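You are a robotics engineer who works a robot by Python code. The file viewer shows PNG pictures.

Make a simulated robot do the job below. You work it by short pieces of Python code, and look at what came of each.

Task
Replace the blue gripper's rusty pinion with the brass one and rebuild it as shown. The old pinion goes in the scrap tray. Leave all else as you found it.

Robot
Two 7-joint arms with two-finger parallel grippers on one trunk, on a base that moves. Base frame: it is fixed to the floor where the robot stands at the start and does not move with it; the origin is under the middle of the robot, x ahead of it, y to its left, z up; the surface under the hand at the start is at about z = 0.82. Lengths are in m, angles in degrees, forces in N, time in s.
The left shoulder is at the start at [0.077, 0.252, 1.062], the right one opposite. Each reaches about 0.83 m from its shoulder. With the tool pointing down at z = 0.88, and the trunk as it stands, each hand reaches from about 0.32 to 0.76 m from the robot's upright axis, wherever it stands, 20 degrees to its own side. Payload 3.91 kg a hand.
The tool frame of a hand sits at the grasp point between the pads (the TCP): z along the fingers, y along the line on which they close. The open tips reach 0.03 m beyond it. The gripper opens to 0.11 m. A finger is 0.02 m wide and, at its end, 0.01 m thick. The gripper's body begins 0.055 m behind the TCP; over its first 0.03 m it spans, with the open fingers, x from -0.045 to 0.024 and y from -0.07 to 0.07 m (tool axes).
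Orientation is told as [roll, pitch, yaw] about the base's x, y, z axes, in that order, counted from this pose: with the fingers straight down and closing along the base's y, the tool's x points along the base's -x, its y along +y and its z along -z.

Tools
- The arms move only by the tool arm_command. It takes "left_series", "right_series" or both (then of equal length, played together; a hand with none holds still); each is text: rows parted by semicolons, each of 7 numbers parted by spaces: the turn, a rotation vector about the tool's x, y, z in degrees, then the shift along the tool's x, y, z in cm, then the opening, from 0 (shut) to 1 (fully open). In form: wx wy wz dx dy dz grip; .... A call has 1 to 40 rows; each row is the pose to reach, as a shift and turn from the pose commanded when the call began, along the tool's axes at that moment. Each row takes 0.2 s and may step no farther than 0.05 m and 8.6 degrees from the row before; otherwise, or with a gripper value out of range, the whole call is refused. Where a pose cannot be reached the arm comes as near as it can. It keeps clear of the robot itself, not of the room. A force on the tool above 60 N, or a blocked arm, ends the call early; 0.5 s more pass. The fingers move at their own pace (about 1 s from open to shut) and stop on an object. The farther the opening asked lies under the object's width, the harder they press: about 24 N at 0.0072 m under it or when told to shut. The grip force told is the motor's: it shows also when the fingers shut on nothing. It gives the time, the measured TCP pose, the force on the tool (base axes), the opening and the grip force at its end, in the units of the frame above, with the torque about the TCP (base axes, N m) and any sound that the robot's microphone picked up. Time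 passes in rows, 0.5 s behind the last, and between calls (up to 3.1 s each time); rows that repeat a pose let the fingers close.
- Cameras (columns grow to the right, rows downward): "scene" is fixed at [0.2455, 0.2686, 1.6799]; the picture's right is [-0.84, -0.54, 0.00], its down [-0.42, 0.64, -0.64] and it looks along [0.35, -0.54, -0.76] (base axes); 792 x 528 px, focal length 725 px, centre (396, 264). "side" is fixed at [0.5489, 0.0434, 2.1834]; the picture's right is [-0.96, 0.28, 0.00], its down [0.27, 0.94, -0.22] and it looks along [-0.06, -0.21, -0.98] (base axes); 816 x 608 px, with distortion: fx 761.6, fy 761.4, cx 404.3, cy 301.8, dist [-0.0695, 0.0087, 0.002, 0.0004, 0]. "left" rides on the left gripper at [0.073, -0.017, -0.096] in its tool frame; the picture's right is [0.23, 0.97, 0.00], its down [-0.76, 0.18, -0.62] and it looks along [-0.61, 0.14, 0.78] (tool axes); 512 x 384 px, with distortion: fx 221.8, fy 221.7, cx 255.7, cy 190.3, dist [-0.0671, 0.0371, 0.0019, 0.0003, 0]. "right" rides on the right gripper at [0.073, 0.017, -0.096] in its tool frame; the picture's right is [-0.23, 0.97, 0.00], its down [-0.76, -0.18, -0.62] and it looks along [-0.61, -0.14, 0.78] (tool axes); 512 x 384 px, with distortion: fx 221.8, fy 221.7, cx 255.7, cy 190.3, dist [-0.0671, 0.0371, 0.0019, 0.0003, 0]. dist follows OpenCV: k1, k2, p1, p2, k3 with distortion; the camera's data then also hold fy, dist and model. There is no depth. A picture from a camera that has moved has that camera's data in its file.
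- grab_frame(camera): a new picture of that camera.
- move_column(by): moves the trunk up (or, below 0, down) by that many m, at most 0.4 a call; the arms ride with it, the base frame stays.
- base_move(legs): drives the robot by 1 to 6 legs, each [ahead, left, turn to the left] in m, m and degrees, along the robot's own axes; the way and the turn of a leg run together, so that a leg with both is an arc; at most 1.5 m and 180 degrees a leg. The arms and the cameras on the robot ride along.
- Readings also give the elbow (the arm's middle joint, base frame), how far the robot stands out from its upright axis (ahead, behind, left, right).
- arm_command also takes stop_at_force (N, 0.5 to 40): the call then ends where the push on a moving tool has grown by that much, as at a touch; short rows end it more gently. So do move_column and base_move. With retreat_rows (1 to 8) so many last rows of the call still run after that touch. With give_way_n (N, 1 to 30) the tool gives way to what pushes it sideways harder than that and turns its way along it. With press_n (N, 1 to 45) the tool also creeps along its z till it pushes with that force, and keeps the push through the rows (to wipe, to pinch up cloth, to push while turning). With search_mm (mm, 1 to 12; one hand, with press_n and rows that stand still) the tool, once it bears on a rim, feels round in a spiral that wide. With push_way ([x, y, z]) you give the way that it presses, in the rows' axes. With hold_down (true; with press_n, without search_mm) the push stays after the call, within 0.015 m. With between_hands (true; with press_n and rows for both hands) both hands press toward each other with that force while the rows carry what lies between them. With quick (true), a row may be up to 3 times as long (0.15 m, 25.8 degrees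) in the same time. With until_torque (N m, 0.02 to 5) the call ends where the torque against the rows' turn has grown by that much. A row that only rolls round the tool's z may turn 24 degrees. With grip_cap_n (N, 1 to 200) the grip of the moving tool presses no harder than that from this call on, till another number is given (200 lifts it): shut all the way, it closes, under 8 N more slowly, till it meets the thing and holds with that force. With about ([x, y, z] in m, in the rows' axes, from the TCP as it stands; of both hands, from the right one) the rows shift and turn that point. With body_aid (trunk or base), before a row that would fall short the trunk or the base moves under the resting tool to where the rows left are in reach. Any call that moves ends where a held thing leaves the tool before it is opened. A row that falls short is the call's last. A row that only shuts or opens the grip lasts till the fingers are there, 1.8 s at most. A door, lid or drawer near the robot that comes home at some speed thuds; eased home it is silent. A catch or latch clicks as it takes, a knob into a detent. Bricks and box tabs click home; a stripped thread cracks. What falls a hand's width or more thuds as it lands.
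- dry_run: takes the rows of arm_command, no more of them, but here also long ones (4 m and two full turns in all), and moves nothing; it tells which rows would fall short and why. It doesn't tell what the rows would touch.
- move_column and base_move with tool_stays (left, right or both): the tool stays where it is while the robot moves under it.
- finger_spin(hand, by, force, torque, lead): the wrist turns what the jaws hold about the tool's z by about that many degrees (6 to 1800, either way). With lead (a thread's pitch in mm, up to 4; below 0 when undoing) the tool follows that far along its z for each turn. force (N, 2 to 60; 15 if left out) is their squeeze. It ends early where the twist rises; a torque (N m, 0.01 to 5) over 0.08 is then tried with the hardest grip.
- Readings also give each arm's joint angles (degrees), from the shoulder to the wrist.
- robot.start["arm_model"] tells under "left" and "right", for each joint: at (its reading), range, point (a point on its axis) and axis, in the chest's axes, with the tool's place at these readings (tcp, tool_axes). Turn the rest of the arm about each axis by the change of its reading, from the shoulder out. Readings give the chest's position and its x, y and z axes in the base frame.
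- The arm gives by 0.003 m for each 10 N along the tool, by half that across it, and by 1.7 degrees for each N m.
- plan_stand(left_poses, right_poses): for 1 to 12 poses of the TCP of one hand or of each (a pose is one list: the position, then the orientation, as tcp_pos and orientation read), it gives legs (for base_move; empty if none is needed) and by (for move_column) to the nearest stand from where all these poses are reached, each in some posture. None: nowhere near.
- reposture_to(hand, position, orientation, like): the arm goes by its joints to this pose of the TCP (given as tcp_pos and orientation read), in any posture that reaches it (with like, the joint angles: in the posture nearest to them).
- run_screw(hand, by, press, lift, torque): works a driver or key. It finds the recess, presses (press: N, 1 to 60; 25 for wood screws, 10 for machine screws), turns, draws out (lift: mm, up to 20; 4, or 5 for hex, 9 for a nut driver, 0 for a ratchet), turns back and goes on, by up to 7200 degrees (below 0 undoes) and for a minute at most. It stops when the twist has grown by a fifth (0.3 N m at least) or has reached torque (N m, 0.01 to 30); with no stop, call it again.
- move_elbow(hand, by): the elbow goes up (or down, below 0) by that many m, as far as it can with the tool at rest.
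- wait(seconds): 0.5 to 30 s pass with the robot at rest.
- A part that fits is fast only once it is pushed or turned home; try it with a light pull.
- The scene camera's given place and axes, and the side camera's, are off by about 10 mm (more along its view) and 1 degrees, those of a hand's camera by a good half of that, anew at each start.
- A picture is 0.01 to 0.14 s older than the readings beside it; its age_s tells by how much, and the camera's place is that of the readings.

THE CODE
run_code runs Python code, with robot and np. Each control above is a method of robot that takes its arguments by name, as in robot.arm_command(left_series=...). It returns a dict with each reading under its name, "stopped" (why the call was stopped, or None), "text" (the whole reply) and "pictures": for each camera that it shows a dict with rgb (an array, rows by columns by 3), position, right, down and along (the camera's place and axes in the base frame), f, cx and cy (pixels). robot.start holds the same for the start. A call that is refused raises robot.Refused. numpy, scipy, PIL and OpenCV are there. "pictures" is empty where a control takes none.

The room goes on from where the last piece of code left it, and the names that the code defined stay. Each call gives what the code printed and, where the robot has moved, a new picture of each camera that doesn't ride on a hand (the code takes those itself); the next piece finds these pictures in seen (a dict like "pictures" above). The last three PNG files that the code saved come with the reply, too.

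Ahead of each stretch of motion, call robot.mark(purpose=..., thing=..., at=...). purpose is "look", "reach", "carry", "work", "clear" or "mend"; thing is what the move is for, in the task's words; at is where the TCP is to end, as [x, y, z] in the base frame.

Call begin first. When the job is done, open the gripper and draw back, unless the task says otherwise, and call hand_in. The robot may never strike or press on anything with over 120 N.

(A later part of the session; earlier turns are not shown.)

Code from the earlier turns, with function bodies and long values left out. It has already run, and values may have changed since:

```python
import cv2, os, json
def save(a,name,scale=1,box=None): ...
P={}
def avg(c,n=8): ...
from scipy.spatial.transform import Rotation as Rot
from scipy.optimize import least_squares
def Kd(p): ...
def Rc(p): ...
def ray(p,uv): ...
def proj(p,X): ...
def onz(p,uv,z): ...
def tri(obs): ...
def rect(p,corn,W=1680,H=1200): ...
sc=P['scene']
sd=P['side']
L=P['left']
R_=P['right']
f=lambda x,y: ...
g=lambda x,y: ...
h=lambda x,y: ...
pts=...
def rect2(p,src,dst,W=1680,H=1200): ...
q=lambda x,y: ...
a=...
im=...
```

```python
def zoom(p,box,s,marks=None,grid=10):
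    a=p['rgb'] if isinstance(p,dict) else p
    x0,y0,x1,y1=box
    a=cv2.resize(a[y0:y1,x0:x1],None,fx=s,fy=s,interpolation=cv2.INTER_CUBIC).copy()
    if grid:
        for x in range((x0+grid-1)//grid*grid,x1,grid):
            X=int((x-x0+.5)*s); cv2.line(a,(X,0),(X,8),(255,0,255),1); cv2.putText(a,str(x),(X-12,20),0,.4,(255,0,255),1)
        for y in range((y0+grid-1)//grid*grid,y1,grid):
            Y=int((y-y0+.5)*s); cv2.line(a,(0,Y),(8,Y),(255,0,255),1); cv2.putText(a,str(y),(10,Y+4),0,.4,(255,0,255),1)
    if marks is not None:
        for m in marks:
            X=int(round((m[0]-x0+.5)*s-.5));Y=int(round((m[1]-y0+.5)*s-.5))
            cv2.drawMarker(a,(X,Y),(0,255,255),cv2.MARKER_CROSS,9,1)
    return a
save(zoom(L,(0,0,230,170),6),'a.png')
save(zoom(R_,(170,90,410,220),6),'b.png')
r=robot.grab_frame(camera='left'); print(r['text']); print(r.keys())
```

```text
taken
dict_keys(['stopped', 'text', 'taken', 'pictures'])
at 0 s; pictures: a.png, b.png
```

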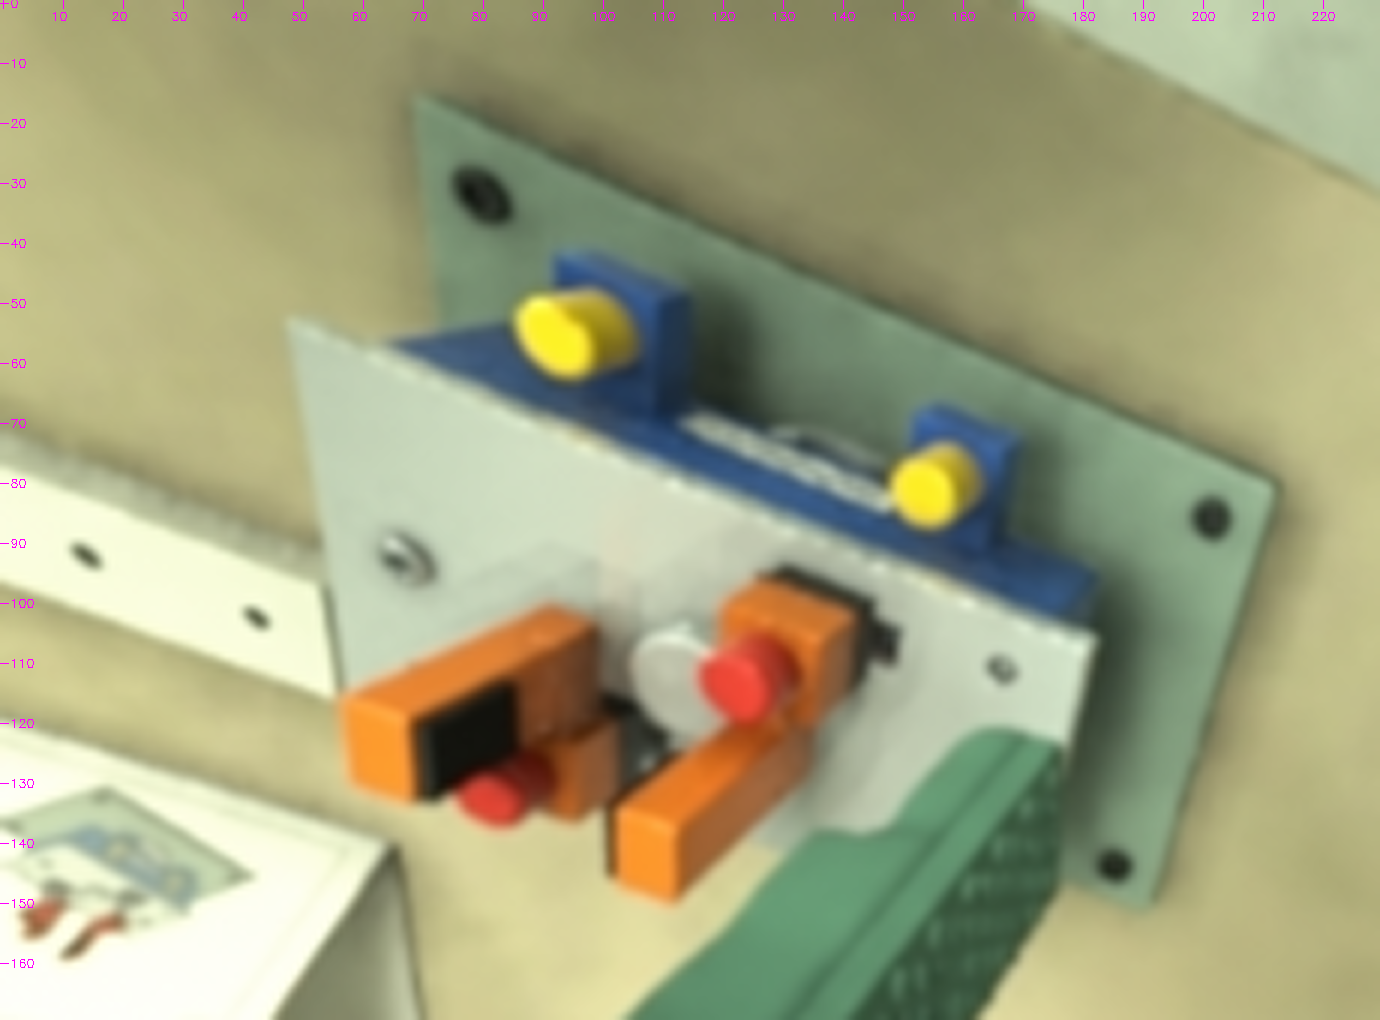

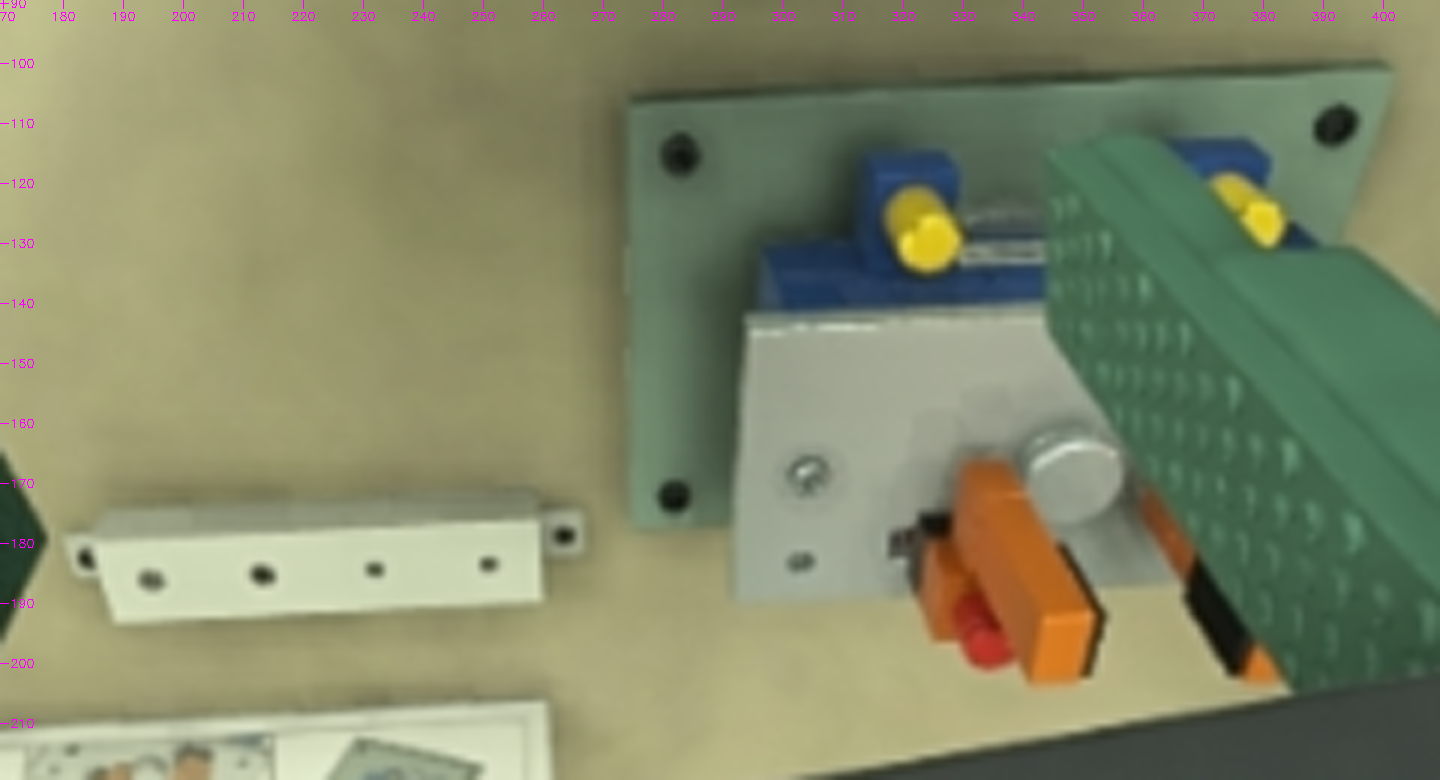

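```python
R0=np.diag([-1.,1,-1])
def Rtool(o): return Rot.from_euler('xyz',o,degrees=True).as_matrix()@R0
# nominal mounts (tool frame) from the start data
MOUNT={}
for hnd in ['left','right']:
    Rt=Rtool(robot.start[hnd+'_orientation']); p=P[hnd]
    print(hnd,Rt.T@(p['position']-np.array(robot.start[hnd+'_tcp_pos'])),'\n',(Rt.T@Rc(p)).T)
def nominal(hnd):
    s=-1 if hnd=='left' else 1
    pos=np.array([0.073,s*0.017,-0.096])
    al=np.array([-0.6068,-s*0.1421,0.7821]); ri=np.array([-s*0.2278,0.9737,0]); dn=np.cross(al,ri)
    return dict(P[hnd],position=pos,right=ri,down=dn,along=al)
for hnd in ['left','right']:
    n=nominal(hnd); MOUNT[hnd]=n
    tips=[(sx*.01,sy*.055,.03) for sy in(-1,1) for sx in (1,-1)]
    uv=proj(n,tips); print(hnd,uv)
    save(zoom(P[hnd],(130,95,390,215),6,uv),hnd+'.png')
```

```text
left [ 0.0725 -0.0166 -0.0951] 
 [[ 0.2282  0.9736  0.0005]
 [-0.7619  0.1788 -0.6225]
 [-0.6062  0.1417  0.7826]]
right [ 0.0724  0.0155 -0.0941] 
 [[-0.2274  0.9738  0.0006]
 [-0.7601 -0.1771 -0.6251]
 [-0.6087 -0.1426  0.7805]]
left [[170.2976 128.3647]
 [170.2765 156.6431]
 [338.9901 163.9064]
 [326.5965 186.8972]]
right [[172.4693 163.9186]
 [184.8448 186.8985]
 [341.1741 128.3352]
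 [341.1873 156.6271]]
at 0 s; pictures: left.png, right.png
```

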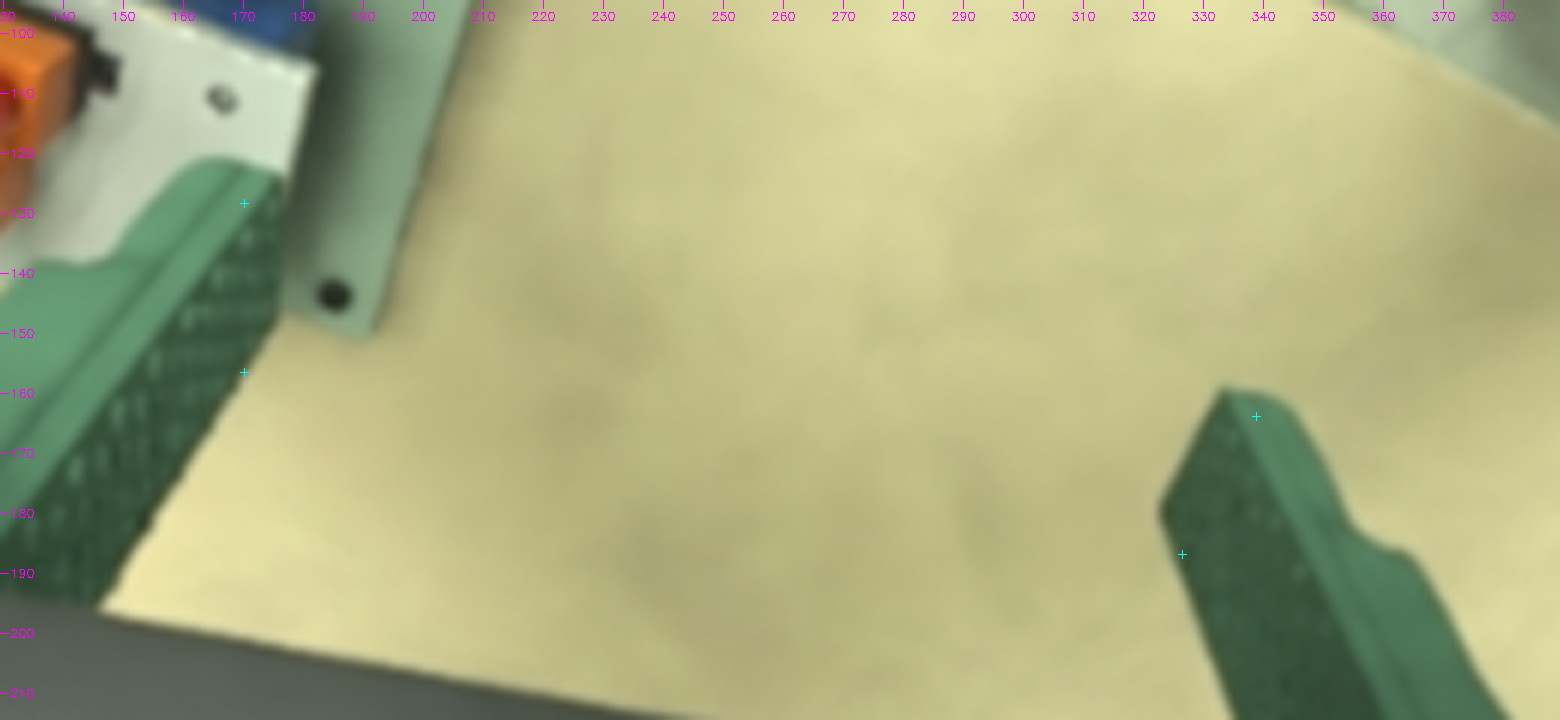

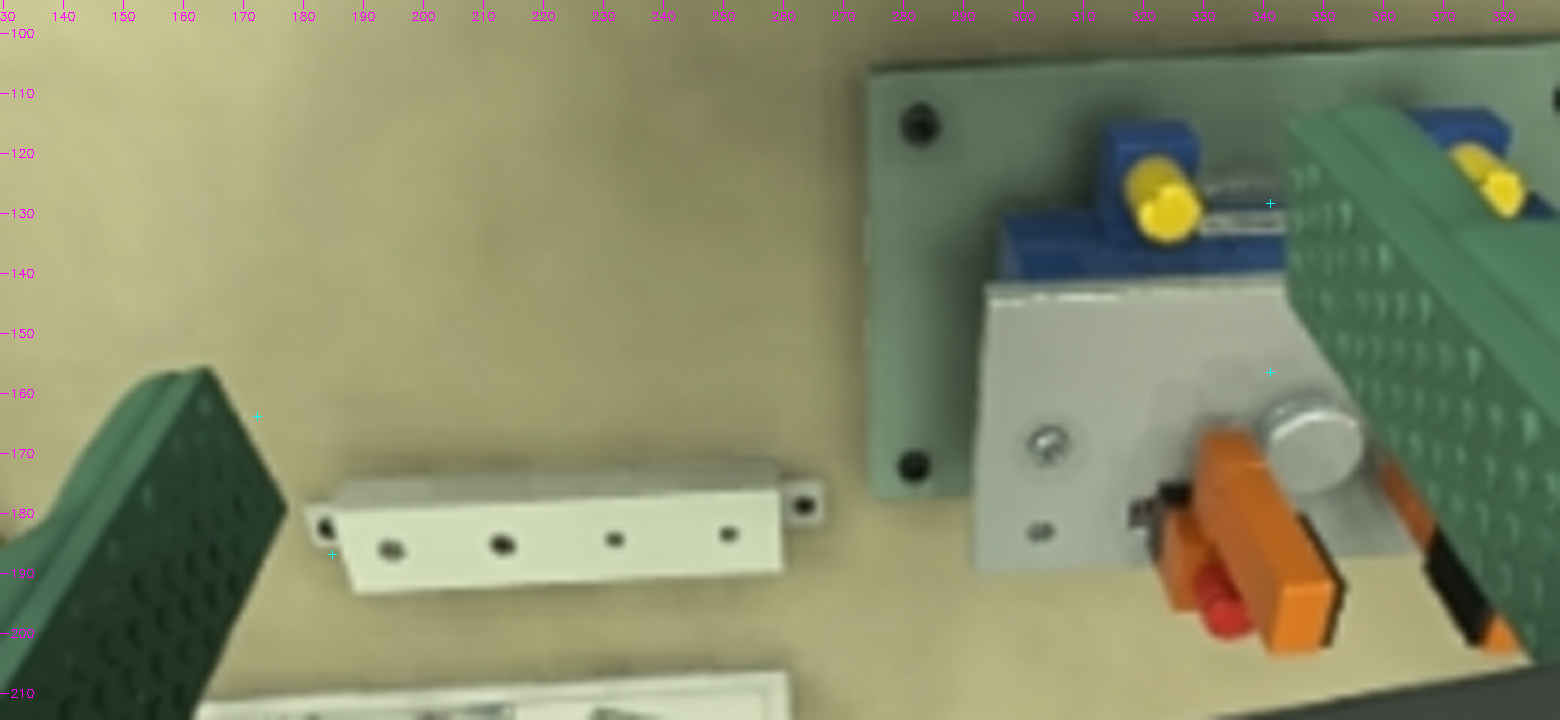

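```python
def blob(p,uv,r=4,dark=True,it=3):
    g=(p['rgbf'] if 'rgbf' in p else p['rgb'].astype(float)).mean(2)
    u,v=uv
    for _ in range(it):
        x0,y0=int(round(u))-r-2,int(round(v))-r-2
        w=g[y0:y0+2*r+5,x0:x0+2*r+5]
        yy,xx=np.mgrid[y0:y0+2*r+5,x0:x0+2*r+5]
        d=np.hypot(xx-u,yy-v)
        bg=np.median(w[(d>r)&(d<r+1.6)])
        s=(bg-w) if dark else (w-bg)
        s=np.clip(s-0.25*s[d<=r].max(),0,None)*(d<=r)
        u,v=(s*xx).sum()/s.sum(),(s*yy).sum()/s.sum()
    return np.array([u,v])
PAR=dict(fx=(.57,.05),fy=(-.04,.05),fa=(-11.5,5),zb=(.79,.05),bu=(.058,.02),bv=(.098,.02),bo=(0,.005),zc=(.878,.05),cu=(.045,.02),cv=(.09,.02),sv=(.072,.02),zs=(.003,.002),pu=(.03,.02),pv=(.072,.02),zp=(0,.002),
 zboss=(.008,.005),ku=(.028,.01),kv=(.025,.01),zk=(.04,.02),yu=(-.06,.02),yv=(.042,.02),zy=(.86,.05),
 hx=(.6,.05),hy=(-.29,.05),ha=(-11.5,5),hs=(.04,.01),hz=(.8,.05),he=(.09,.03),hze=(.785,.05),hu=(.018,.01),hv=(.075,.02),
 tw=(.01,.0005),tz=(.03,.0004),gx=(.024,.003),gz=(-.06,.01),ga=(.02,.02),gb=(.05,.02),gy=(0,.001))
def FR(q,u,v,z,k='f'):
    a=np.radians(q[k+'a']);return np.array([q[k+'x']+u*np.cos(a)-v*np.sin(a),q[k+'y']+u*np.sin(a)+v*np.cos(a),z])
LM={}
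for n,su,sv in [('NR',-1,-1),('NL',-1,1),('FR',1,-1),('FL',1,1)]:
    LM['bolt'+n]=lambda q,su=su,sv=sv:FR(q,q['bo']+su*q['bu'],sv*q['bv'],q['zb'])
    LM['cover'+n]=lambda q,su=su,sv=sv:FR(q,su*q['cu'],sv*q['cv'],q['zc'])
    LM['bar'+n]=lambda q,su=su,sv=sv:FR(q,su*q['hu'],sv*q['hv'],q['hz'],'h')
for n,s in [('R',-1),('L',1)]:
    LM['screw'+n]=lambda q,s=s:FR(q,0,s*q['sv'],q['zc']+q['zs'])
    LM['pin'+n]=lambda q,s=s:FR(q,-s*q['pu'],s*q['pv'],q['zc']+q['zp'])
    LM['cap'+n]=lambda q,s=s:FR(q,-s*q['ku'],s*q['kv'],q['zc']+q['zk'])
    LM['yel'+n]=lambda q,s=s:FR(q,q['yu'],s*q['yv'],q['zy'])
    LM['ear'+n]=lambda q,s=s:FR(q,0,s*q['he'],q['hze'],'h')
LM['boss']=lambda q:FR(q,0,0,q['zc']+q['zboss'])
for i in range(4): LM['h%d'%i]=lambda q,i=i:FR(q,0,(1.5-i)*q['hs'],q['hz'],'h')   # h0 is leftmost
FREE={}   # free landmarks: name -> init xyz
VIEWS={}  # name -> dict(cam,p,obs{lm:(uv,sig)})
TOBS=[]   # (hand, fn(q)->tool xyz, uv, sig)
def addview(name,cam,p,obs,sig=.4,sp=.0005,sr=.08):
    VIEWS[name]=dict(cam=cam,p=p,obs={k:(np.array(v[:2],float),v[2] if len(v)>2 else sig) for k,v in obs.items()},sp=sp,sr=sr)
def corr(p,c):
    R=Rc(p); R2=R@Rot.from_rotvec(np.radians(c[3:])).as_matrix()
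    return dict(p,position=np.array(p['position'])+R@c[:3],right=R2[:,0],down=R2[:,1],along=R2[:,2])
CAMS=['scene','side','left','right']
SOL={}
def ba(verbose=True):
    global Q,CC,VC,FX
    names=list(PAR); fr=list(FREE); hv=[k for k,v in VIEWS.items() if v['cam'] in('left','right')]
    sg=np.r_[[PAR[n][1] for n in names],np.concatenate([[.008,.008,.016,1,1,1] if c in('scene','side') else [.004,.004,.01,.6,.6,.6] for c in CAMS]),np.ones(3*len(fr))*.1,np.concatenate([[VIEWS[k]['sp']]*3+[VIEWS[k]['sr']]*3 for k in hv])]
    mu=np.r_[[PAR[n][0] for n in names],np.zeros(24),np.array([FREE[k] for k in fr]).ravel(),np.zeros(6*len(hv))]
    keys=names+[(c,i) for c in CAMS for i in range(6)]+[(k,i) for k in fr for i in range(3)]+[('v',k,i) for k in hv for i in range(6)]
    def un(x):
        y=mu+x*sg;n=len(names)
        return dict(zip(names,y[:n])),dict(zip(CAMS,y[n:n+24].reshape(4,6))),dict(zip(fr,y[n+24:n+24+3*len(fr)].reshape(-1,3))),dict(zip(hv,y[n+24+3*len(fr):].reshape(-1,6)))
    def res(x,rep=False):
        q,cc,fx,vc=un(x);out=[x];cache={}
        for k,v in VIEWS.items():
            p=corr(v['p'],cc[v['cam']]+vc.get(k,0))
            for l in v['obs']:
                if l not in cache: cache[l]=fx[l] if l in fx else LM[l](q)
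            e=proj(p,np.array([cache[l] for l in v['obs']]))-np.array([o[0] for o in v['obs'].values()])
            s=np.array([o[1] for o in v['obs'].values()])[:,None]
            out.append((e/s).ravel())
            if rep: print(k,'rms %.2f'%np.sqrt((e**2).mean()),{l:tuple(np.round(a,1).tolist()) for l,a,ss in zip(v['obs'],e,s) if np.abs(a).max()>1.8*ss},np.round(vc[k]*[1e3,1e3,1e3,1,1,1],2) if k in vc else '')
        for hnd in ['left','right']:
            T=[t for t in TOBS if t[0]==hnd]
            e=proj(corr(MOUNT[hnd],cc[hnd]),np.array([t[1](q) for t in T]))-np.array([t[2] for t in T])
            out.append((e/np.array([t[3] for t in T])[:,None]).ravel())
            if rep: print('tool',hnd,np.round(e,1).tolist())
        return np.concatenate(out)
    x0=np.array([(SOL[k]-m)/s if k in SOL else 0 for k,m,s in zip(keys,mu,sg)])
    r=least_squares(res,x0,loss='soft_l1',f_scale=2.5,x_scale='jac',max_nfev=40)
    Q,CC,FX,VC=un(r.x); SOL.update(zip(keys,mu+r.x*sg))
    sdv=np.sqrt(np.diag(np.linalg.inv(r.jac.T@r.jac)))*sg
    if verbose:
        res(r.x,True)
        print(' '.join('%s=%.4f(%.1f)'%(n,Q[n],s*(1 if n[-1]=='a' and n!='ga' else 1e3)) for n,s in zip(names,sdv)))
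        for i,c in enumerate(CAMS): print(c,np.round(CC[c]*[1e3,1e3,1e3,1,1,1],2),np.round(sdv[len(names)+6*i:][:6]*[1e3,1e3,1e3,1,1,1],2))
        for i,k in enumerate(fr): print(k,FX[k],np.round(sdv[len(names)+24+3*i:][:3]*1e3,1))
def cal(p,cam): return corr(p,CC[cam])
def tipobs(hnd,w,uvs,sig=.5):
    for (sy,sx),uv in zip([(-1,1),(-1,-1),(1,1),(1,-1)],uvs):
        if uv is not None: TOBS.append((hnd,lambda q,sx=sx,sy=sy:(sx*q['tw'],sy*w/2,q['tz']),uv,sig))
tipobs('left',.11,[(176.3,123.3),(176.3,147.3),(333.4,159.0),(322.5,179.8)])
tipobs('right',.11,[(164.3,155.6),(177.5,179.3),(343.8,114.2),(344.2,144.0)])
for hnd,l in [('left',[h(234,423),h(374,448),h(679,499),h(785,517)]),('right',[h(121,567),h(260,547),h(678,486),h(886,455)])]:
    for (k,s),uv in zip([('gb',-1),('ga',-1),('ga',1),('gb',1)],l):
        TOBS.append((hnd,lambda q,k=k,s=s:(q['gx'],q['gy']+s*q[k],q['gz']),uv,1.0))
c6=lambda x,y,x0=0,y0=0,s=6:(x0+(x+.5)/s-.5,y0+(y+.5)/s-.5)
B=lambda p,uv,r=4:tuple(blob(p,uv,r))
addview('L0','left',L,dict(boltNR=B(L,c6(483,195),7),boltNL=B(L,c6(1211,517),5),boltFL=B(L,c6(1114,865)),coverNR=c6(286,317)+(.7,),coverNL=c6(1097,638)+(.7,),screwR=c6(404,558)+(.7,),pinL=c6(1001,668),capL=c6(732,686)+(.7,),capR=c6(490,803)+(.7,),yelR=c6(555,338)+(.7,),yelL=c6(924,493)+(.7,),h0=B(L,c6(257,617)),h1=B(L,c6(86,555))))
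k=lambda x,y:c6(x,y,170,90)
addview('R0','right',R_,dict(boltNR=B(R_,k(681,155),5),boltNL=B(R_,k(1335,125),5),boltFR=B(R_,k(674,496)),coverNR=k(747,329)+(.7,),coverFR=k(735,601)+(.7,),screwR=k(808,474)+(.7,),pinR=k(800,561),boss=k(1074,482)+(.7,),yelR=k(929,243)+(.7,),h0=B(R_,k(488,564),3),h1=B(R_,k(375,569),3),h2=B(R_,k(262,574),3),h3=B(R_,k(152,579),3),earL=k(564,535),barNL=k(541,520),barFL=k(543,600),barNR=k(96,541),barFR=k(114,623)))
k=lambda x,y:c6(x,y,280,170)
addview('sd','side',sd,dict(boltNR=B(sd,g(738,191)),boltNL=B(sd,g(820,948)),boltFR=B(sd,g(269,241)),boltFL=B(sd,g(338,1001)),coverNR=g(680,189),coverFR=g(317,228),coverFL=g(381,954),coverNL=g(756,913),screwR=g(504,283),screwL=g(561,854),pinR=g(380,297),pinL=g(688,841),capL=g(647,655),capR=g(408,448),boss=g(531,563),yelR=g(765,378),yelL=g(803,711),
  h0=B(sd,k(264,1015),3),h1=B(sd,k(253,884),3),h2=B(sd,k(242,756),3),h3=B(sd,k(232,629),3),earL=k(275,1111),earR=k(229,558),barFR=k(168,579),barNR=k(290,570),barFL=k(210,1081),barNL=k(332,1069),red=c6(674-480,788,130,370),yel=c6(691-480,452,130,370),shTL=(152.5,338,1),shBL=(281,353,1)),sig=.3)
k=lambda x,y:c6(x,y,20,195)
addview('sc','scene',sc,dict(screwR=f(730,393),pinR=f(627,311),boltNR=f(1034,692),capL=f(444,670),capR=f(472,330),coverNR=f(952,480),coverFR=f(648,220),boss=f(478,588),yelR=f(845,702),h0=f(788,112),h1=f(909,13),h2=q(765,1185),h3=q(840,1124),earL=f(705,217),barFL=f(679,119),barNL=f(788,205),red=k(188,228),yel=k(607,115),shTL=(217.3,116.3,1),shBL=(313.4,309.6,1)),sig=.35)
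FREE.update(red=(.9,0,1.04),yel=(.89,-.09,1),shTL=(.85,-.24,1.07),shBL=(.71,-.22,.78))
ba()
```

```text
L0 rms 0.45 {'coverNL': (-1.3, 1.2)} [ 0.07 -0.05  0.01  0.    0.    0.03]
R0 rms 0.28 {'barNR': (-1.0, 0.1)} [-0.05  0.07  0.03 -0.01 -0.01 -0.01]
sd rms 0.21 {} 
sc rms 0.25 {'boss': (-0.7, 0.1), 'barFL': (-0.2, -0.7)} 
tool left [[0.3, -0.2], [-0.3, 0.9], [-0.1, -0.2], [-0.1, -0.4], [-0.2, 0.0], [0.2, -0.0], [0.1, 0.2], [0.3, -0.2]]
tool right [[-0.1, -0.1], [-0.1, -0.2], [0.3, 0.2], [-0.0, 0.0], [0.3, 0.1], [-0.3, 0.1], [-0.1, 0.3], [-0.1, -0.4]]
fx=0.5596(1.3) fy=-0.0499(0.8) fa=-10.2870(0.2) zb=0.8248(2.5) bu=0.0606(0.4) bv=0.0959(0.5) bo=0.0005(0.4) zc=0.9044(1.9) cu=0.0444(0.3) cv=0.0867(0.5) sv=0.0682(0.4) zs=0.0032(0.8) pu=0.0304(0.3) pv=0.0681(0.4) zp=0.0009(0.8) zboss=0.0117(0.9) ku=0.0253(0.3) kv=0.0261(0.3) zk=0.0468(0.8) yu=-0.0605(0.4) yv=0.0403(0.3) zy=0.8954(2.0) hx=0.5999(1.8) hy=-0.2834(1.8) ha=-10.2503(0.2) hs=0.0404(0.3) hz=0.8311(2.8) he=0.0880(0.6) hze=0.8172(2.9) hu=0.0183(0.2) hv=0.0789(0.5) tw=0.0094(0.1) tz=0.0301(0.4) gx=0.0222(0.8) gz=-0.0621(0.7) ga=0.0251(0.4) gb=0.0457(0.7) gy=-0.0001(0.3)
scene [ 4.58 -2.65 26.89  0.53  0.24 -0.87] [2.72 3.14 3.34 0.21 0.17 0.21]
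side [  3.81   7.11 -10.58   0.56   0.35   0.01] [5.01 3.35 5.07 0.14 0.23 0.16]
left [  1.58   5.41 -10.16  -0.25  -0.39  -0.89] [0.58 0.68 0.51 0.23 0.19 0.13]
right [ 2.09  4.69  9.83 -0.19 -0.16  0.53] [0.54 0.64 0.48 0.25 0.19 0.11]
red [ 0.8929 -0.0128  1.0448] [2.8 1.5 3.1]
yel [ 0.8795 -0.0952  1.0141] [2.8 1.6 3. ]
shTL [ 0.8432 -0.2462  1.0829] [3.2 2.6 3.7]
shBL [ 0.6942 -0.2225  0.8147] [2.9 2.7 5.7]
at 0 s; pictures: none, as the robot has not moved
```

```python
SD=cal(sd,'side');SC=cal(sc,'scene')
for n,uv,z in [('edge1',(415,92),.816),('edge2',(468,480),.816),('back',(71,122),.816),('pinion',c6(156,180,280,170),.822),('pinhub',c6(150,153,280,170),.84),('trayA',(324,100),.855),('trayB',(383,97),.855),('trayC',(392,175),.855),('trayD',(331,180),.855),('wheel1',(535,352),.08),('wheel2',(553,452),.08),('blkA',c6(700-480,289,130,370),.88),('blkB',c6(735-480,980,130,370),.88),('blkC',c6(1000-480,950,130,370),.88),('shBR',(263,141),.816),('head',(572,190),1.4),('head2',(574,450),1.4)]:
    print(n,onz(SD,uv,z))
k=lambda x,y:c6(x,y,20,195)
print('blk corner',tri([(SD,c6(700-480,289,130,370)),(SC,k(878,304))]),tri([(SD,c6(735-480,980,130,370)),(SC,k(133,769))]))
zz=tri([(SD,c6(700-480,289,130,370)),(SC,k(878,304))])[0][2]
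print('holes',onz(SC,k(771,506),zz),onz(SC,k(437,721),zz))
print('head',tri([(SD,(576,458)),(SC,(425,335))]))
ya=-10.3
Lp=[[.8795,-.095,.98,0,0,ya],[.8795,-.095,1.08,0,0,ya],list(FR(Q,0,.068,1.06))+[0,0,ya],list(FR(Q,0,-.068,1.06))+[0,0,ya],list(FR(Q,0,-.068,1.12))+[0,0,ya]]
Rp=[list(FR(Q,-.025,.026,.97))+[0,0,ya],list(FR(Q,.025,-.026,1.03))+[0,0,ya],list(FR(Q,0,.068,.94))+[0,0,ya],[.58,-.49,.85,0,0,ya],[.46,-.58,.9,0,0,ya],list(FR(Q,0,-.2,.85))+[0,0,ya]]
print(robot.plan_stand(left_poses=Lp,right_poses=Rp)['text'])
print(robot.plan_stand(right_poses=Rp)['text'])
print(robot.plan_stand(right_poses=Rp+Lp)['text'])
```

```text
edge1 [ 0.3083 -0.6595  0.816 ]
edge2 [0.4326 0.0892 0.816 ]
back [ 0.9853 -0.7934  0.816 ]
pinion [ 0.575  -0.4965  0.822 ]
pinhub [ 0.5742 -0.4985  0.84  ]
trayA [ 0.489  -0.6721  0.855 ]
trayB [ 0.3777 -0.6462  0.855 ]
trayC [ 0.4059 -0.4852  0.855 ]
trayD [ 0.5187 -0.5077  0.855 ]
wheel1 [ 0.0851 -0.1739  0.08  ]
wheel2 [0.1252 0.103  0.08  ]
blkA [ 0.9047 -0.1564  0.88  ]
blkB [0.9375 0.033  0.88  ]
blkC [0.8641 0.0454 0.88  ]
shBR [ 0.6249 -0.6412  0.816 ]
head [ 0.2761 -0.1932  1.4   ]
head2 [0.3679 0.0762 1.4   ]
blk corner (array([ 0.903 , -0.1556,  0.8858]), [array([ 0. , -0.1]), array([-0.1,  0. ])]) (array([0.9349, 0.0336, 0.8893]), [array([-0.1,  0.3]), array([ 0.3, -0.1])])
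holes [ 0.8782 -0.0971  0.8858] [ 0.8937 -0.0127  0.8858]
head (array([0.3551, 0.0794, 1.3744]), [array([ 4.9, -7.7]), array([-19.9,   3.6])])
legs: [[0.3, 0.075, 0.0], [0.0, 0.0, -30.0]]
by: 0.1
legs: [[0.075, 0.0, 0.0]]
by: 0.0
legs: [[0.225, 0.15, 0.0]]
by: 0.1
at 0 s; pictures: scene, side
```

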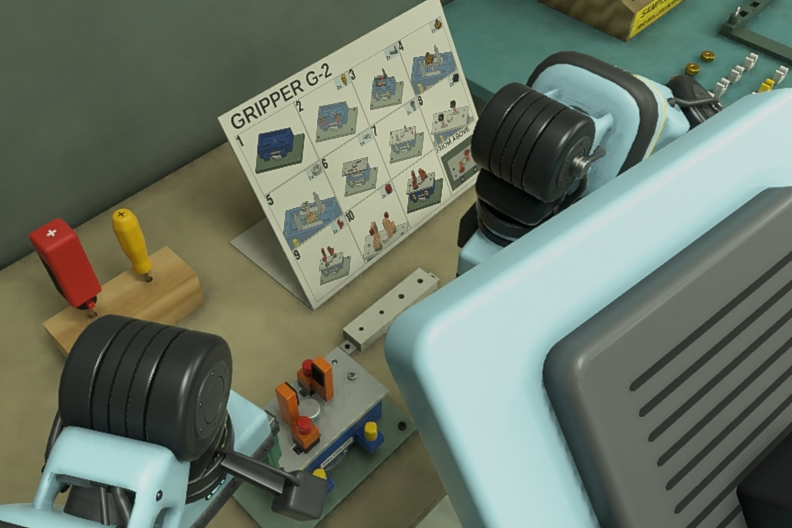

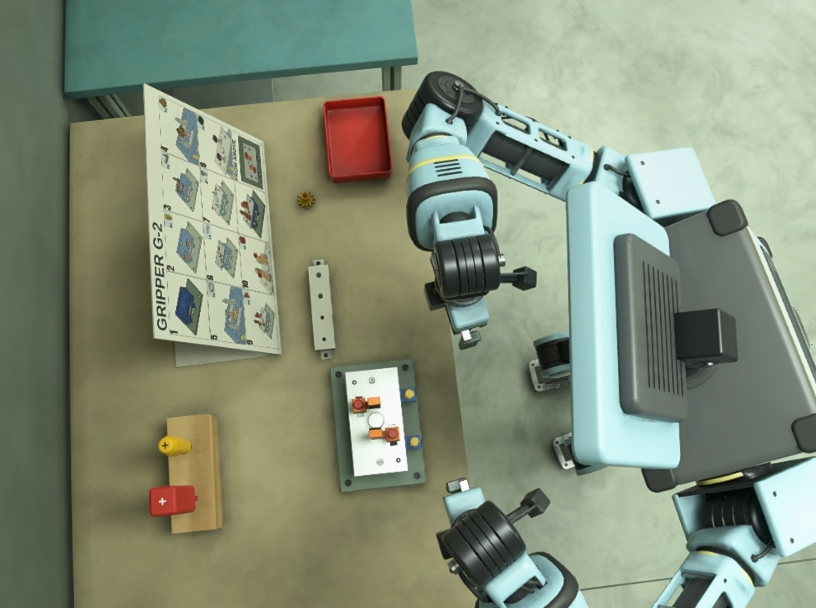

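```python
AM=robot.start['arm_model']
def fk(hnd,qd,full=False):
    m=AM[hnd];R=np.eye(3);t=np.zeros(3);pts=[];axs=[]
    for a,p,ax,qq in zip(m['at'],m['point'],m['axis'],qd):
        p=np.array(p);ax=np.array(ax)/np.linalg.norm(ax)
        pts.append(R@p+t);axs.append(R@ax)
        Rj=Rot.from_rotvec(ax*np.radians(qq-a)).as_matrix()
        t=t+R@(p-Rj@p);R=R@Rj
    o=(R@np.array(m['tcp'])+t,R@np.array(m['tool_axes']).T)
    return o+(np.array(pts),np.array(axs)) if full else o
def chest(bx,by,hd,cx=.0593,cz=1.0727,pit=32.26):
    Rz=Rot.from_euler('z',hd,degrees=True).as_matrix()
    return np.array([bx,by,0])+Rz@[cx,0,cz],Rz@Rot.from_euler('y',pit,degrees=True).as_matrix()
def ik(hnd,ch,pos,o,q0=None):
    c,Rch=ch;pt=Rch.T@(np.array(pos)-c);Rt=Rch.T@Rtool(o)
    rg=np.array(AM[hnd]['range']);q=np.array(AM[hnd]['at'] if q0 is None else q0,float);q=np.clip(q,rg[:,0]+1,rg[:,1]-1)
    mid=rg.mean(1);hf=(rg[:,1]-rg[:,0])/2
    def res(q):
        p,R=fk(hnd,q);return np.r_[(p-pt)*1000,Rot.from_matrix(R@Rt.T).as_rotvec()*200,.5*((q-mid)/hf)**4]
    def jac(q):
        p,R,pts,axs=fk(hnd,q,True)
        return np.vstack([np.cross(axs,p-pts).T*1000*np.pi/180,axs.T*200*np.pi/180,np.diag(2*((q-mid)/hf)**3/hf)])
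    r=least_squares(res,q,jac,bounds=(rg[:,0],rg[:,1]),max_nfev=60)
    return r.x,np.linalg.norm(r.fun[:6]),np.minimum(r.x-rg[:,0],rg[:,1]-r.x).min()
for st in [(0,0,0),(.1,-.05,-10),(.15,-.08,-10),(.18,-.1,-10),(.18,-.16,-10),(.2,-.05,-20),(.16,-.2,0)]:
    ch=chest(*st);print(st)
    print('  L',[('%.0f/%.0f'%ik('left',ch,p[:3],p[3:])[1:]) for p in Lp],' R',[('%.0f/%.0f'%ik('right',ch,p[:3],p[3:])[1:]) for p in Rp],' Rdrv',[('%.0f/%.0f'%ik('right',ch,p[:3],p[3:])[1:]) for p in Lp])
```

```text
(0, 0, 0)
  L ['176/5', '188/5', '0/16', '0/4', '7/0']  R ['0/25', '0/20', '0/26', '0/14', '0/7', '0/29']  Rdrv ['133/9', '147/9', '0/17', '0/16', '0/12']
(0.1, -0.05, -10)
  L ['60/9', '76/9', '0/15', '0/18', '0/13']  R ['0/19', '0/22', '0/11', '0/29', '0/20', '0/30']  Rdrv ['104/2', '119/3', '0/9', '0/19', '0/14']
(0.15, -0.08, -10)
  L ['19/9', '36/9', '0/14', '0/18', '0/13']  R ['0/16', '0/22', '0/8', '0/29', '0/20', '0/20']  Rdrv ['77/0', '92/0', '0/7', '0/20', '0/15']
(0.18, -0.1, -10)
  L ['0/18', '11/8', '0/14', '0/18', '0/13']  R ['0/13', '0/22', '0/6', '0/28', '0/15', '0/16']  Rdrv ['62/0', '78/0', '0/5', '0/20', '0/15']
(0.18, -0.16, -10)
  L ['0/19', '0/9', '0/10', '0/17', '0/11']  R ['0/2', '0/12', '20/0', '0/25', '0/8', '0/21']  Rdrv ['82/0', '97/0', '22/0', '0/19', '0/15']
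(0.2, -0.05, -20)
  L ['0/20', '0/12', '0/13', '0/18', '0/13']  R ['0/12', '0/20', '0/4', '0/30', '0/20', '0/18']  Rdrv ['72/0', '87/0', '0/4', '0/21', '0/15']
(0.16, -0.2, 0)
  L ['19/9', '36/9', '0/12', '0/17', '0/12']  R ['0/6', '0/16', '5/0', '0/18', '0/1', '0/20']  Rdrv ['73/0', '89/0', '11/0', '0/20', '0/15']
at 0 s; pictures: none, as the robot has not moved
```

```python
for st in [(.2,-.05,-20),(.2,-.08,-15),(.22,-.06,-15),(.21,-.07,-18),(.22,-.08,-10)]:
    ch=chest(*st);print(st)
    for z in (.97,1.05,1.09):
        qq,e,m=ik('left',ch,[.879,-.096,z],[0,0,79.7]);print('  ',z,np.round(qq),round(e,1),round(m))
for st in [(.06,-.02,-10),(.08,-.03,-10),(.1,-.03,-15),(.1,-.05,-10)]:
    ch=chest(*st);print(st)
    print('  L',[('%.0f/%.0f'%ik('left',ch,p[:3],p[3:])[1:]) for p in Lp[2:]],' R',[('%.0f/%.0f'%ik('right',ch,p[:3],p[3:])[1:]) for p in Rp])
    print(np.round(ik('left',ch,Lp[2][:3],Lp[2][3:])[0]),np.round(ik('right',ch,Rp[0][:3],Rp[0][3:])[0]))
save(np.concatenate([zoom(sd,(150,425,205,470),14,grid=0),zoom(sc,(105,200,160,290),7,grid=0)],1),'a.png')
for uv in [(607,115),(580,195),(650,215),(640,340),(700,345),(735,420),(735,460),(771,506)]:
    v=ray(SC,k(*uv));o=SC['position'];t=np.dot(np.array([.879,-.096])-o[:2],v[:2])/np.dot(v[:2],v[:2]);print(uv,o+t*v)
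```

```text
(0.2, -0.05, -20)
   0.97 [ 136.   21. -100.   58.  104.  -93.  136.] 0.0 22
   1.05 [ 144.   17. -102.   49.  109. -100.  131.] 0.0 15
   1.09 [ 147.   13. -103.   41.  111. -104.  127.] 0.0 11
(0.2, -0.08, -15)
   0.97 [136.  16. -99.  53. 104. -93. 131.] 0.0 22
   1.05 [ 143.   12. -101.   43.  109. -100.  126.] 0.0 15
   1.09 [ 146.    8. -102.   34.  110. -105.  121.] 0.0 10
(0.22, -0.06, -15)
   0.97 [136.  16. -99.  58. 104. -93. 136.] 0.0 22
   1.05 [ 144.   12. -101.   49.  110. -100.  131.] 0.0 15
   1.09 [ 147.    8. -101.   41.  112. -104.  127.] 0.0 11
(0.21, -0.07, -18)
   0.97 [ 137.   22. -100.   62.  104.  -93.  136.] 0.0 22
   1.05 [ 144.   18. -101.   53.  109.  -99.  132.] 0.0 16
   1.09 [ 148.   15. -102.   46.  111. -103.  129.] 0.0 12
(0.22, -0.08, -10)
   0.97 [136.   9. -99.  51. 104. -93. 131.] 0.0 22
   1.05 [ 143.    5.  -99.   40.  109. -101.  125.] 0.0 14
   1.09 [ 145.   -0. -100.   29.  110. -105.  120.] 0.0 10
(0.06, -0.02, -10)
  L ['0/16', '0/18', '0/12']  R ['0/22', '0/21', '0/13', '0/21', '0/13', '0/32']
[148.  30. -92.  95. 113. -99.  66.] [139.  -1. -94.  80. -73.  89. -99.]
(0.08, -0.03, -10)
  L ['0/16', '0/18', '0/13']  R ['0/22', '0/21', '0/13', '0/24', '0/16', '0/32']
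[148.  32. -90. 100. 114. -99.  69.] [139.  -1. -93.  84. -73.  89. -95.]
(0.1, -0.03, -15)
  L ['0/15', '0/18', '0/12']  R ['0/16', '0/21', '0/8', '0/24', '0/16', '0/33']
[ 148.   40.  -88.  109.  115. -100.   76.] [140.  -7. -92.  83. -72.  89. -96.]
(0.1, -0.05, -10)
  L ['0/15', '0/18', '0/13']  R ['0/19', '0/22', '0/11', '0/29', '0/20', '0/30']
[ 148.   36.  -89.  106.  115. -100.   72.] [140.  -4. -92.  85. -72.  88. -91.]
(607, 115) [ 0.8794 -0.0952  1.0141]
(580, 195) [ 0.8845 -0.0856  0.9955]
(650, 215) [ 0.8791 -0.0958  0.9836]
(640, 340) [ 0.8844 -0.0859  0.9497]
(700, 345) [ 0.8792 -0.0957  0.9421]
(735, 420) [ 0.8786 -0.0967  0.9162]
(735, 460) [ 0.8801 -0.094   0.904 ]
(771, 506) [ 0.8783 -0.0972  0.8856]
at 0 s; pictures: a.png
```

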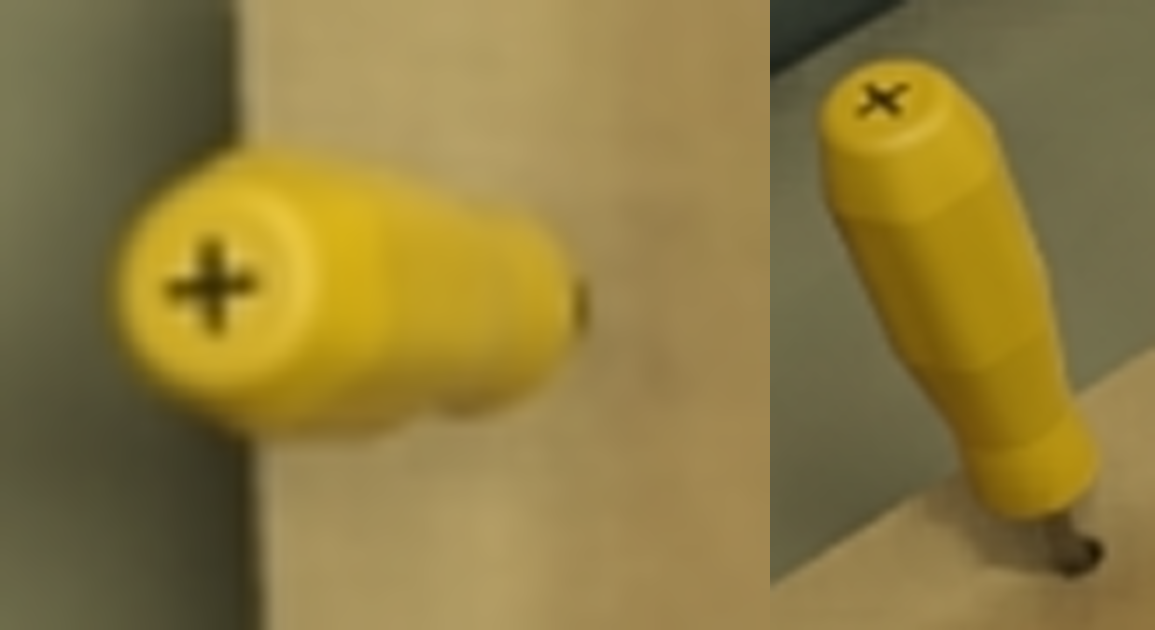

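```python
YA=-10.3
CMD={}; LOG=[]; GR={'left':1.,'right':1.}
def rd(r,hnd): return np.r_[r[hnd+'_tcp_pos'],r[hnd+'_orientation']].astype(float)
def show(r,hs=('left','right')):
    global LAST
    LAST=r
    print('t=%.1f'%r['time_s'],'stopped:',r['stopped'])
    for hnd in hs:
        if hnd+'_tcp_pos' in r:
            print(' ',hnd,r[hnd+'_tcp_pos'],r[hnd+'_orientation'],'F',r[hnd+'_wrist_force'],'T',r[hnd+'_ft_torque'],'w',r[hnd+'_grip_width'],'gf',r[hnd+'_finger_force'],'q',r[hnd+'_joint angles'])
            if hnd in CMD: print('     read-cmd mm',np.round((rd(r,hnd)-CMD[hnd])*[1e3,1e3,1e3,1,1,1],1))
    known=set(robot.start.keys())
    for l in r['text'].split('\n'):
        if l.split(':')[0] not in known: print('   |',l)
def W(p,yaw=YA,g=None,v=.04,r=.03,roll=0,pitch=0): return dict(x=np.r_[p,roll,pitch,yaw].astype(float),g=g,v=v,r=r)
def plan(x0,g0,wps,wstep=7.):
    pts=[np.r_[x0,g0]];vs=[];rs=[0]
    for w in wps:
        pts.append(np.r_[w['x'],pts[-1][6] if w['g'] is None else w['g']]);vs.append(w['v']);rs.append(w['r'])
    pts=np.array(pts);n=len(pts);ln=np.linalg.norm(np.diff(pts[:,:3],axis=0),axis=1)+1e-9
    D=[pts[0]];V=[]
    def add(P_,v):
        for a in P_: D.append(a);V.append(v)
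    for i in range(1,n):
        if i<n-1 and rs[i]>0:
            a=pts[i]+(pts[i-1]-pts[i])*min(rs[i]/ln[i-1],.5);b=pts[i]+(pts[i+1]-pts[i])*min(rs[i]/ln[i],.5)
            add(np.linspace(D[-1],a,30)[1:],vs[i-1])
            for t in np.linspace(0,1,21)[1:]: add([(1-t)**2*a+2*t*(1-t)*pts[i]+t*t*b],vs[i-1]*(1-t)+vs[i]*t)
        else: add(np.linspace(D[-1],pts[i],30)[1:],vs[i-1])
    D=np.array(D);d=np.diff(D,axis=0)
    s=np.r_[0,np.cumsum(np.max([np.linalg.norm(d[:,:3],axis=1)/np.array(V),np.linalg.norm(d[:,3:6],axis=1)/wstep,np.abs(d[:,6])/.25,np.full(len(d),1e-9)],0))]
    S=s[-1]
    N=int(np.ceil(S+(1.4 if S>2 else 0)));N=max(N,1)
    wv=np.ones(N)
    if N>=4: wv[0]=wv[-1]=.45;wv[1]=wv[-2]=.85
    ss=np.cumsum(wv)/wv.sum()*S
    return np.array([np.interp(ss,s,D[:,j]) for j in range(7)]).T
def rows(x0,T):
    R=Rtool(x0[3:]);o=[]
    for t in T:
        w=np.degrees(Rot.from_matrix(R.T@Rtool(t[3:6])).as_rotvec());d=R.T@(t[:3]-x0[:3])*100
        o.append('%.3f %.3f %.3f %.3f %.3f %.3f %.4f'%(*w,*d,t[6]))
    return '; '.join(o)
def go(left=None,right=None,hold=0,dry=False,quiet=False,**kw):
    T={h_:plan(CMD[h_],GR[h_],w) for h_,w in(('left',left),('right',right)) if w}
    N=max(len(t) for t in T.values())+hold
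    T={h_:np.vstack([t]+[t[-1:]]*(N-len(t))) for h_,t in T.items()}
    args={h_+'_series':rows(CMD[h_],t) for h_,t in T.items()}
    if dry:
        print(N,'rows:',robot.dry_run(**args)['text']);return
    r=robot.arm_command(**args,**kw)
    for h_,t in T.items():
        GR[h_]=t[-1,6]
        if r['stopped'] or any(k_ in kw for k_ in('press_n','give_way_n','search_mm')): CMD[h_]=rd(r,h_)
        else: CMD[h_]=t[-1,:6].copy()
        LOG.append((h_,CMD[h_].copy(),rd(r,h_)))
    if not quiet: show(r,list(T))
    return r
def sync(r,hs=('left','right')):
    for h_ in hs: CMD[h_]=rd(r,h_)
def leg(frm,to):
    d=Rot.from_euler('z',-frm[2]-(to[2]-frm[2])/2,degrees=True).apply([to[0]-frm[0],to[1]-frm[1],0]);a=np.radians(to[2]-frm[2])/2
    s=np.sin(a)/a if abs(a)>1e-6 else 1
    return [float(d[0]/s),float(d[1]/s),float(to[2]-frm[2])]
robot.mark(purpose='reach',thing='yellow screwdriver',at=[.879,-.096,.972])
r=robot.base_move(legs=[leg((0,0,0),(.2,-.06,-17))])
print(r['text']);sync(r)
LAST=r
```

```text
time_s: 2.0
left_tcp_pos: [0.6965, -0.0587, 1.1222]
left_orientation: [0.1, 0.0, -16.8]
left_wrist_force: [0.6, 0.0, -0.1]
left_ft_torque: [0.0, -0.01, -0.02]
left_grip_width: 0.1101
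left_finger_force: 0.1
left_joint angles: [145.6, 30.9, -77.8, 93.2, 112.9, -111.9, 69.0]
left_elbow: [0.6481, 0.2222, 1.186]
right_tcp_pos: [0.5341, -0.3309, 1.1179]
right_orientation: [-0.1, -0.1, -16.8]
right_wrist_force: [0.1, 0.2, -0.3]
right_ft_torque: [0.05, -0.03, 0.02]
right_grip_width: 0.1099
right_finger_force: 0.0
right_joint angles: [141.1, 37.1, -67.0, 110.4, -61.4, 115.2, -97.1]
right_elbow: [0.3962, -0.5699, 1.1633]
trunk travel left (down, up): [-0.325, 0.189]
robot x, y, heading: [0.1973, -0.0586, -16.7]
stands out: [0.526, 0.311, 0.47, 0.504]
chest position: [0.2545, -0.077, 1.0718]
chest axes: [[0.8092, -0.2445, -0.5342], [0.2893, 0.9572, 0.0001], [0.5113, -0.1546, 0.8453]]
at 2 s; pictures: scene, side
```

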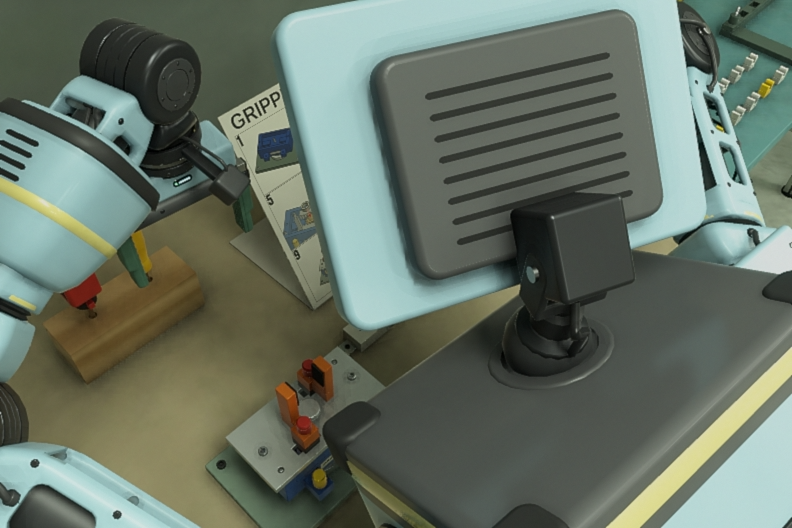

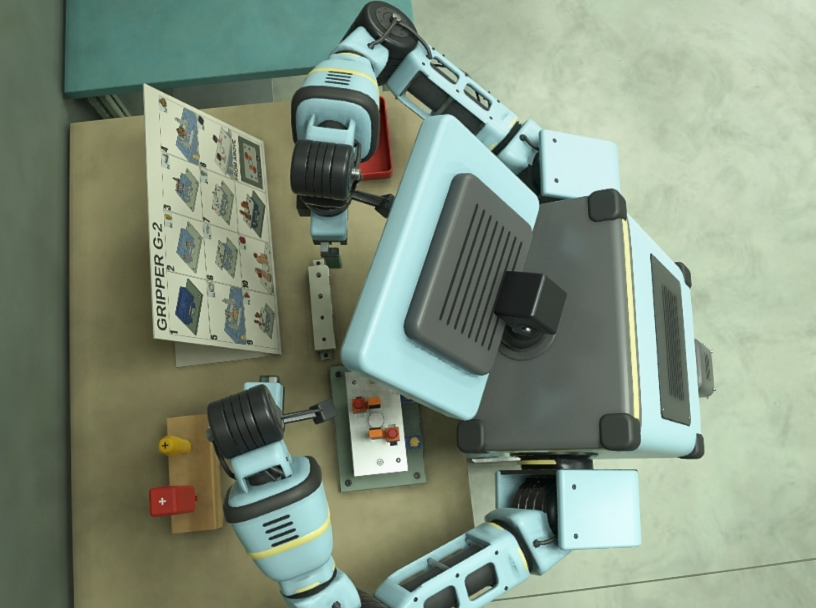

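```python
PIC={}
def snap(name,cam,n=6):
    p=avg(cam,n);p['cmd']=CMD[cam].copy() if cam in CMD else None;p['w']=LAST.get(cam+'_grip_width');p['rd']=rd(LAST,cam) if cam in CMD else None;PIC[name]=p;return p
snap('L1','left');snap('R1','right')
save(np.concatenate([zoom(PIC['L1'],(0,0,512,260),3,grid=20),zoom(PIC['R1'],(0,0,512,260),3,grid=20)],0),'a.png')
w=[W([.84,-.096,1.10],60,.6),W([.879,-.096,1.06],79.7,.55)]
go(left=w,dry=True)
r=go(left=w)
snap('L2','left');save(zoom(PIC['L2'],(0,0,512,300),3,grid=20),'b.png')
```

```text
16 rows: every row is in reach
t=5.6 stopped: None
  left [0.8783, -0.0949, 1.0586] [-0.1, 0.2, 79.4] F [-1.2, 0.9, -0.3] T [0.01, 0.02, -0.02] w 0.0611 gf 0.1 q [142.4, 11.5, -97.6, 41.4, 106.0, -102.4, 126.7]
     read-cmd mm [-0.7  1.1 -1.4 -0.1  0.2 -0.3]
   | left joints allow a turn about the tool's z of: [300.0, -50.0]
at 6 s; pictures: scene, side, a.png, b.png
```

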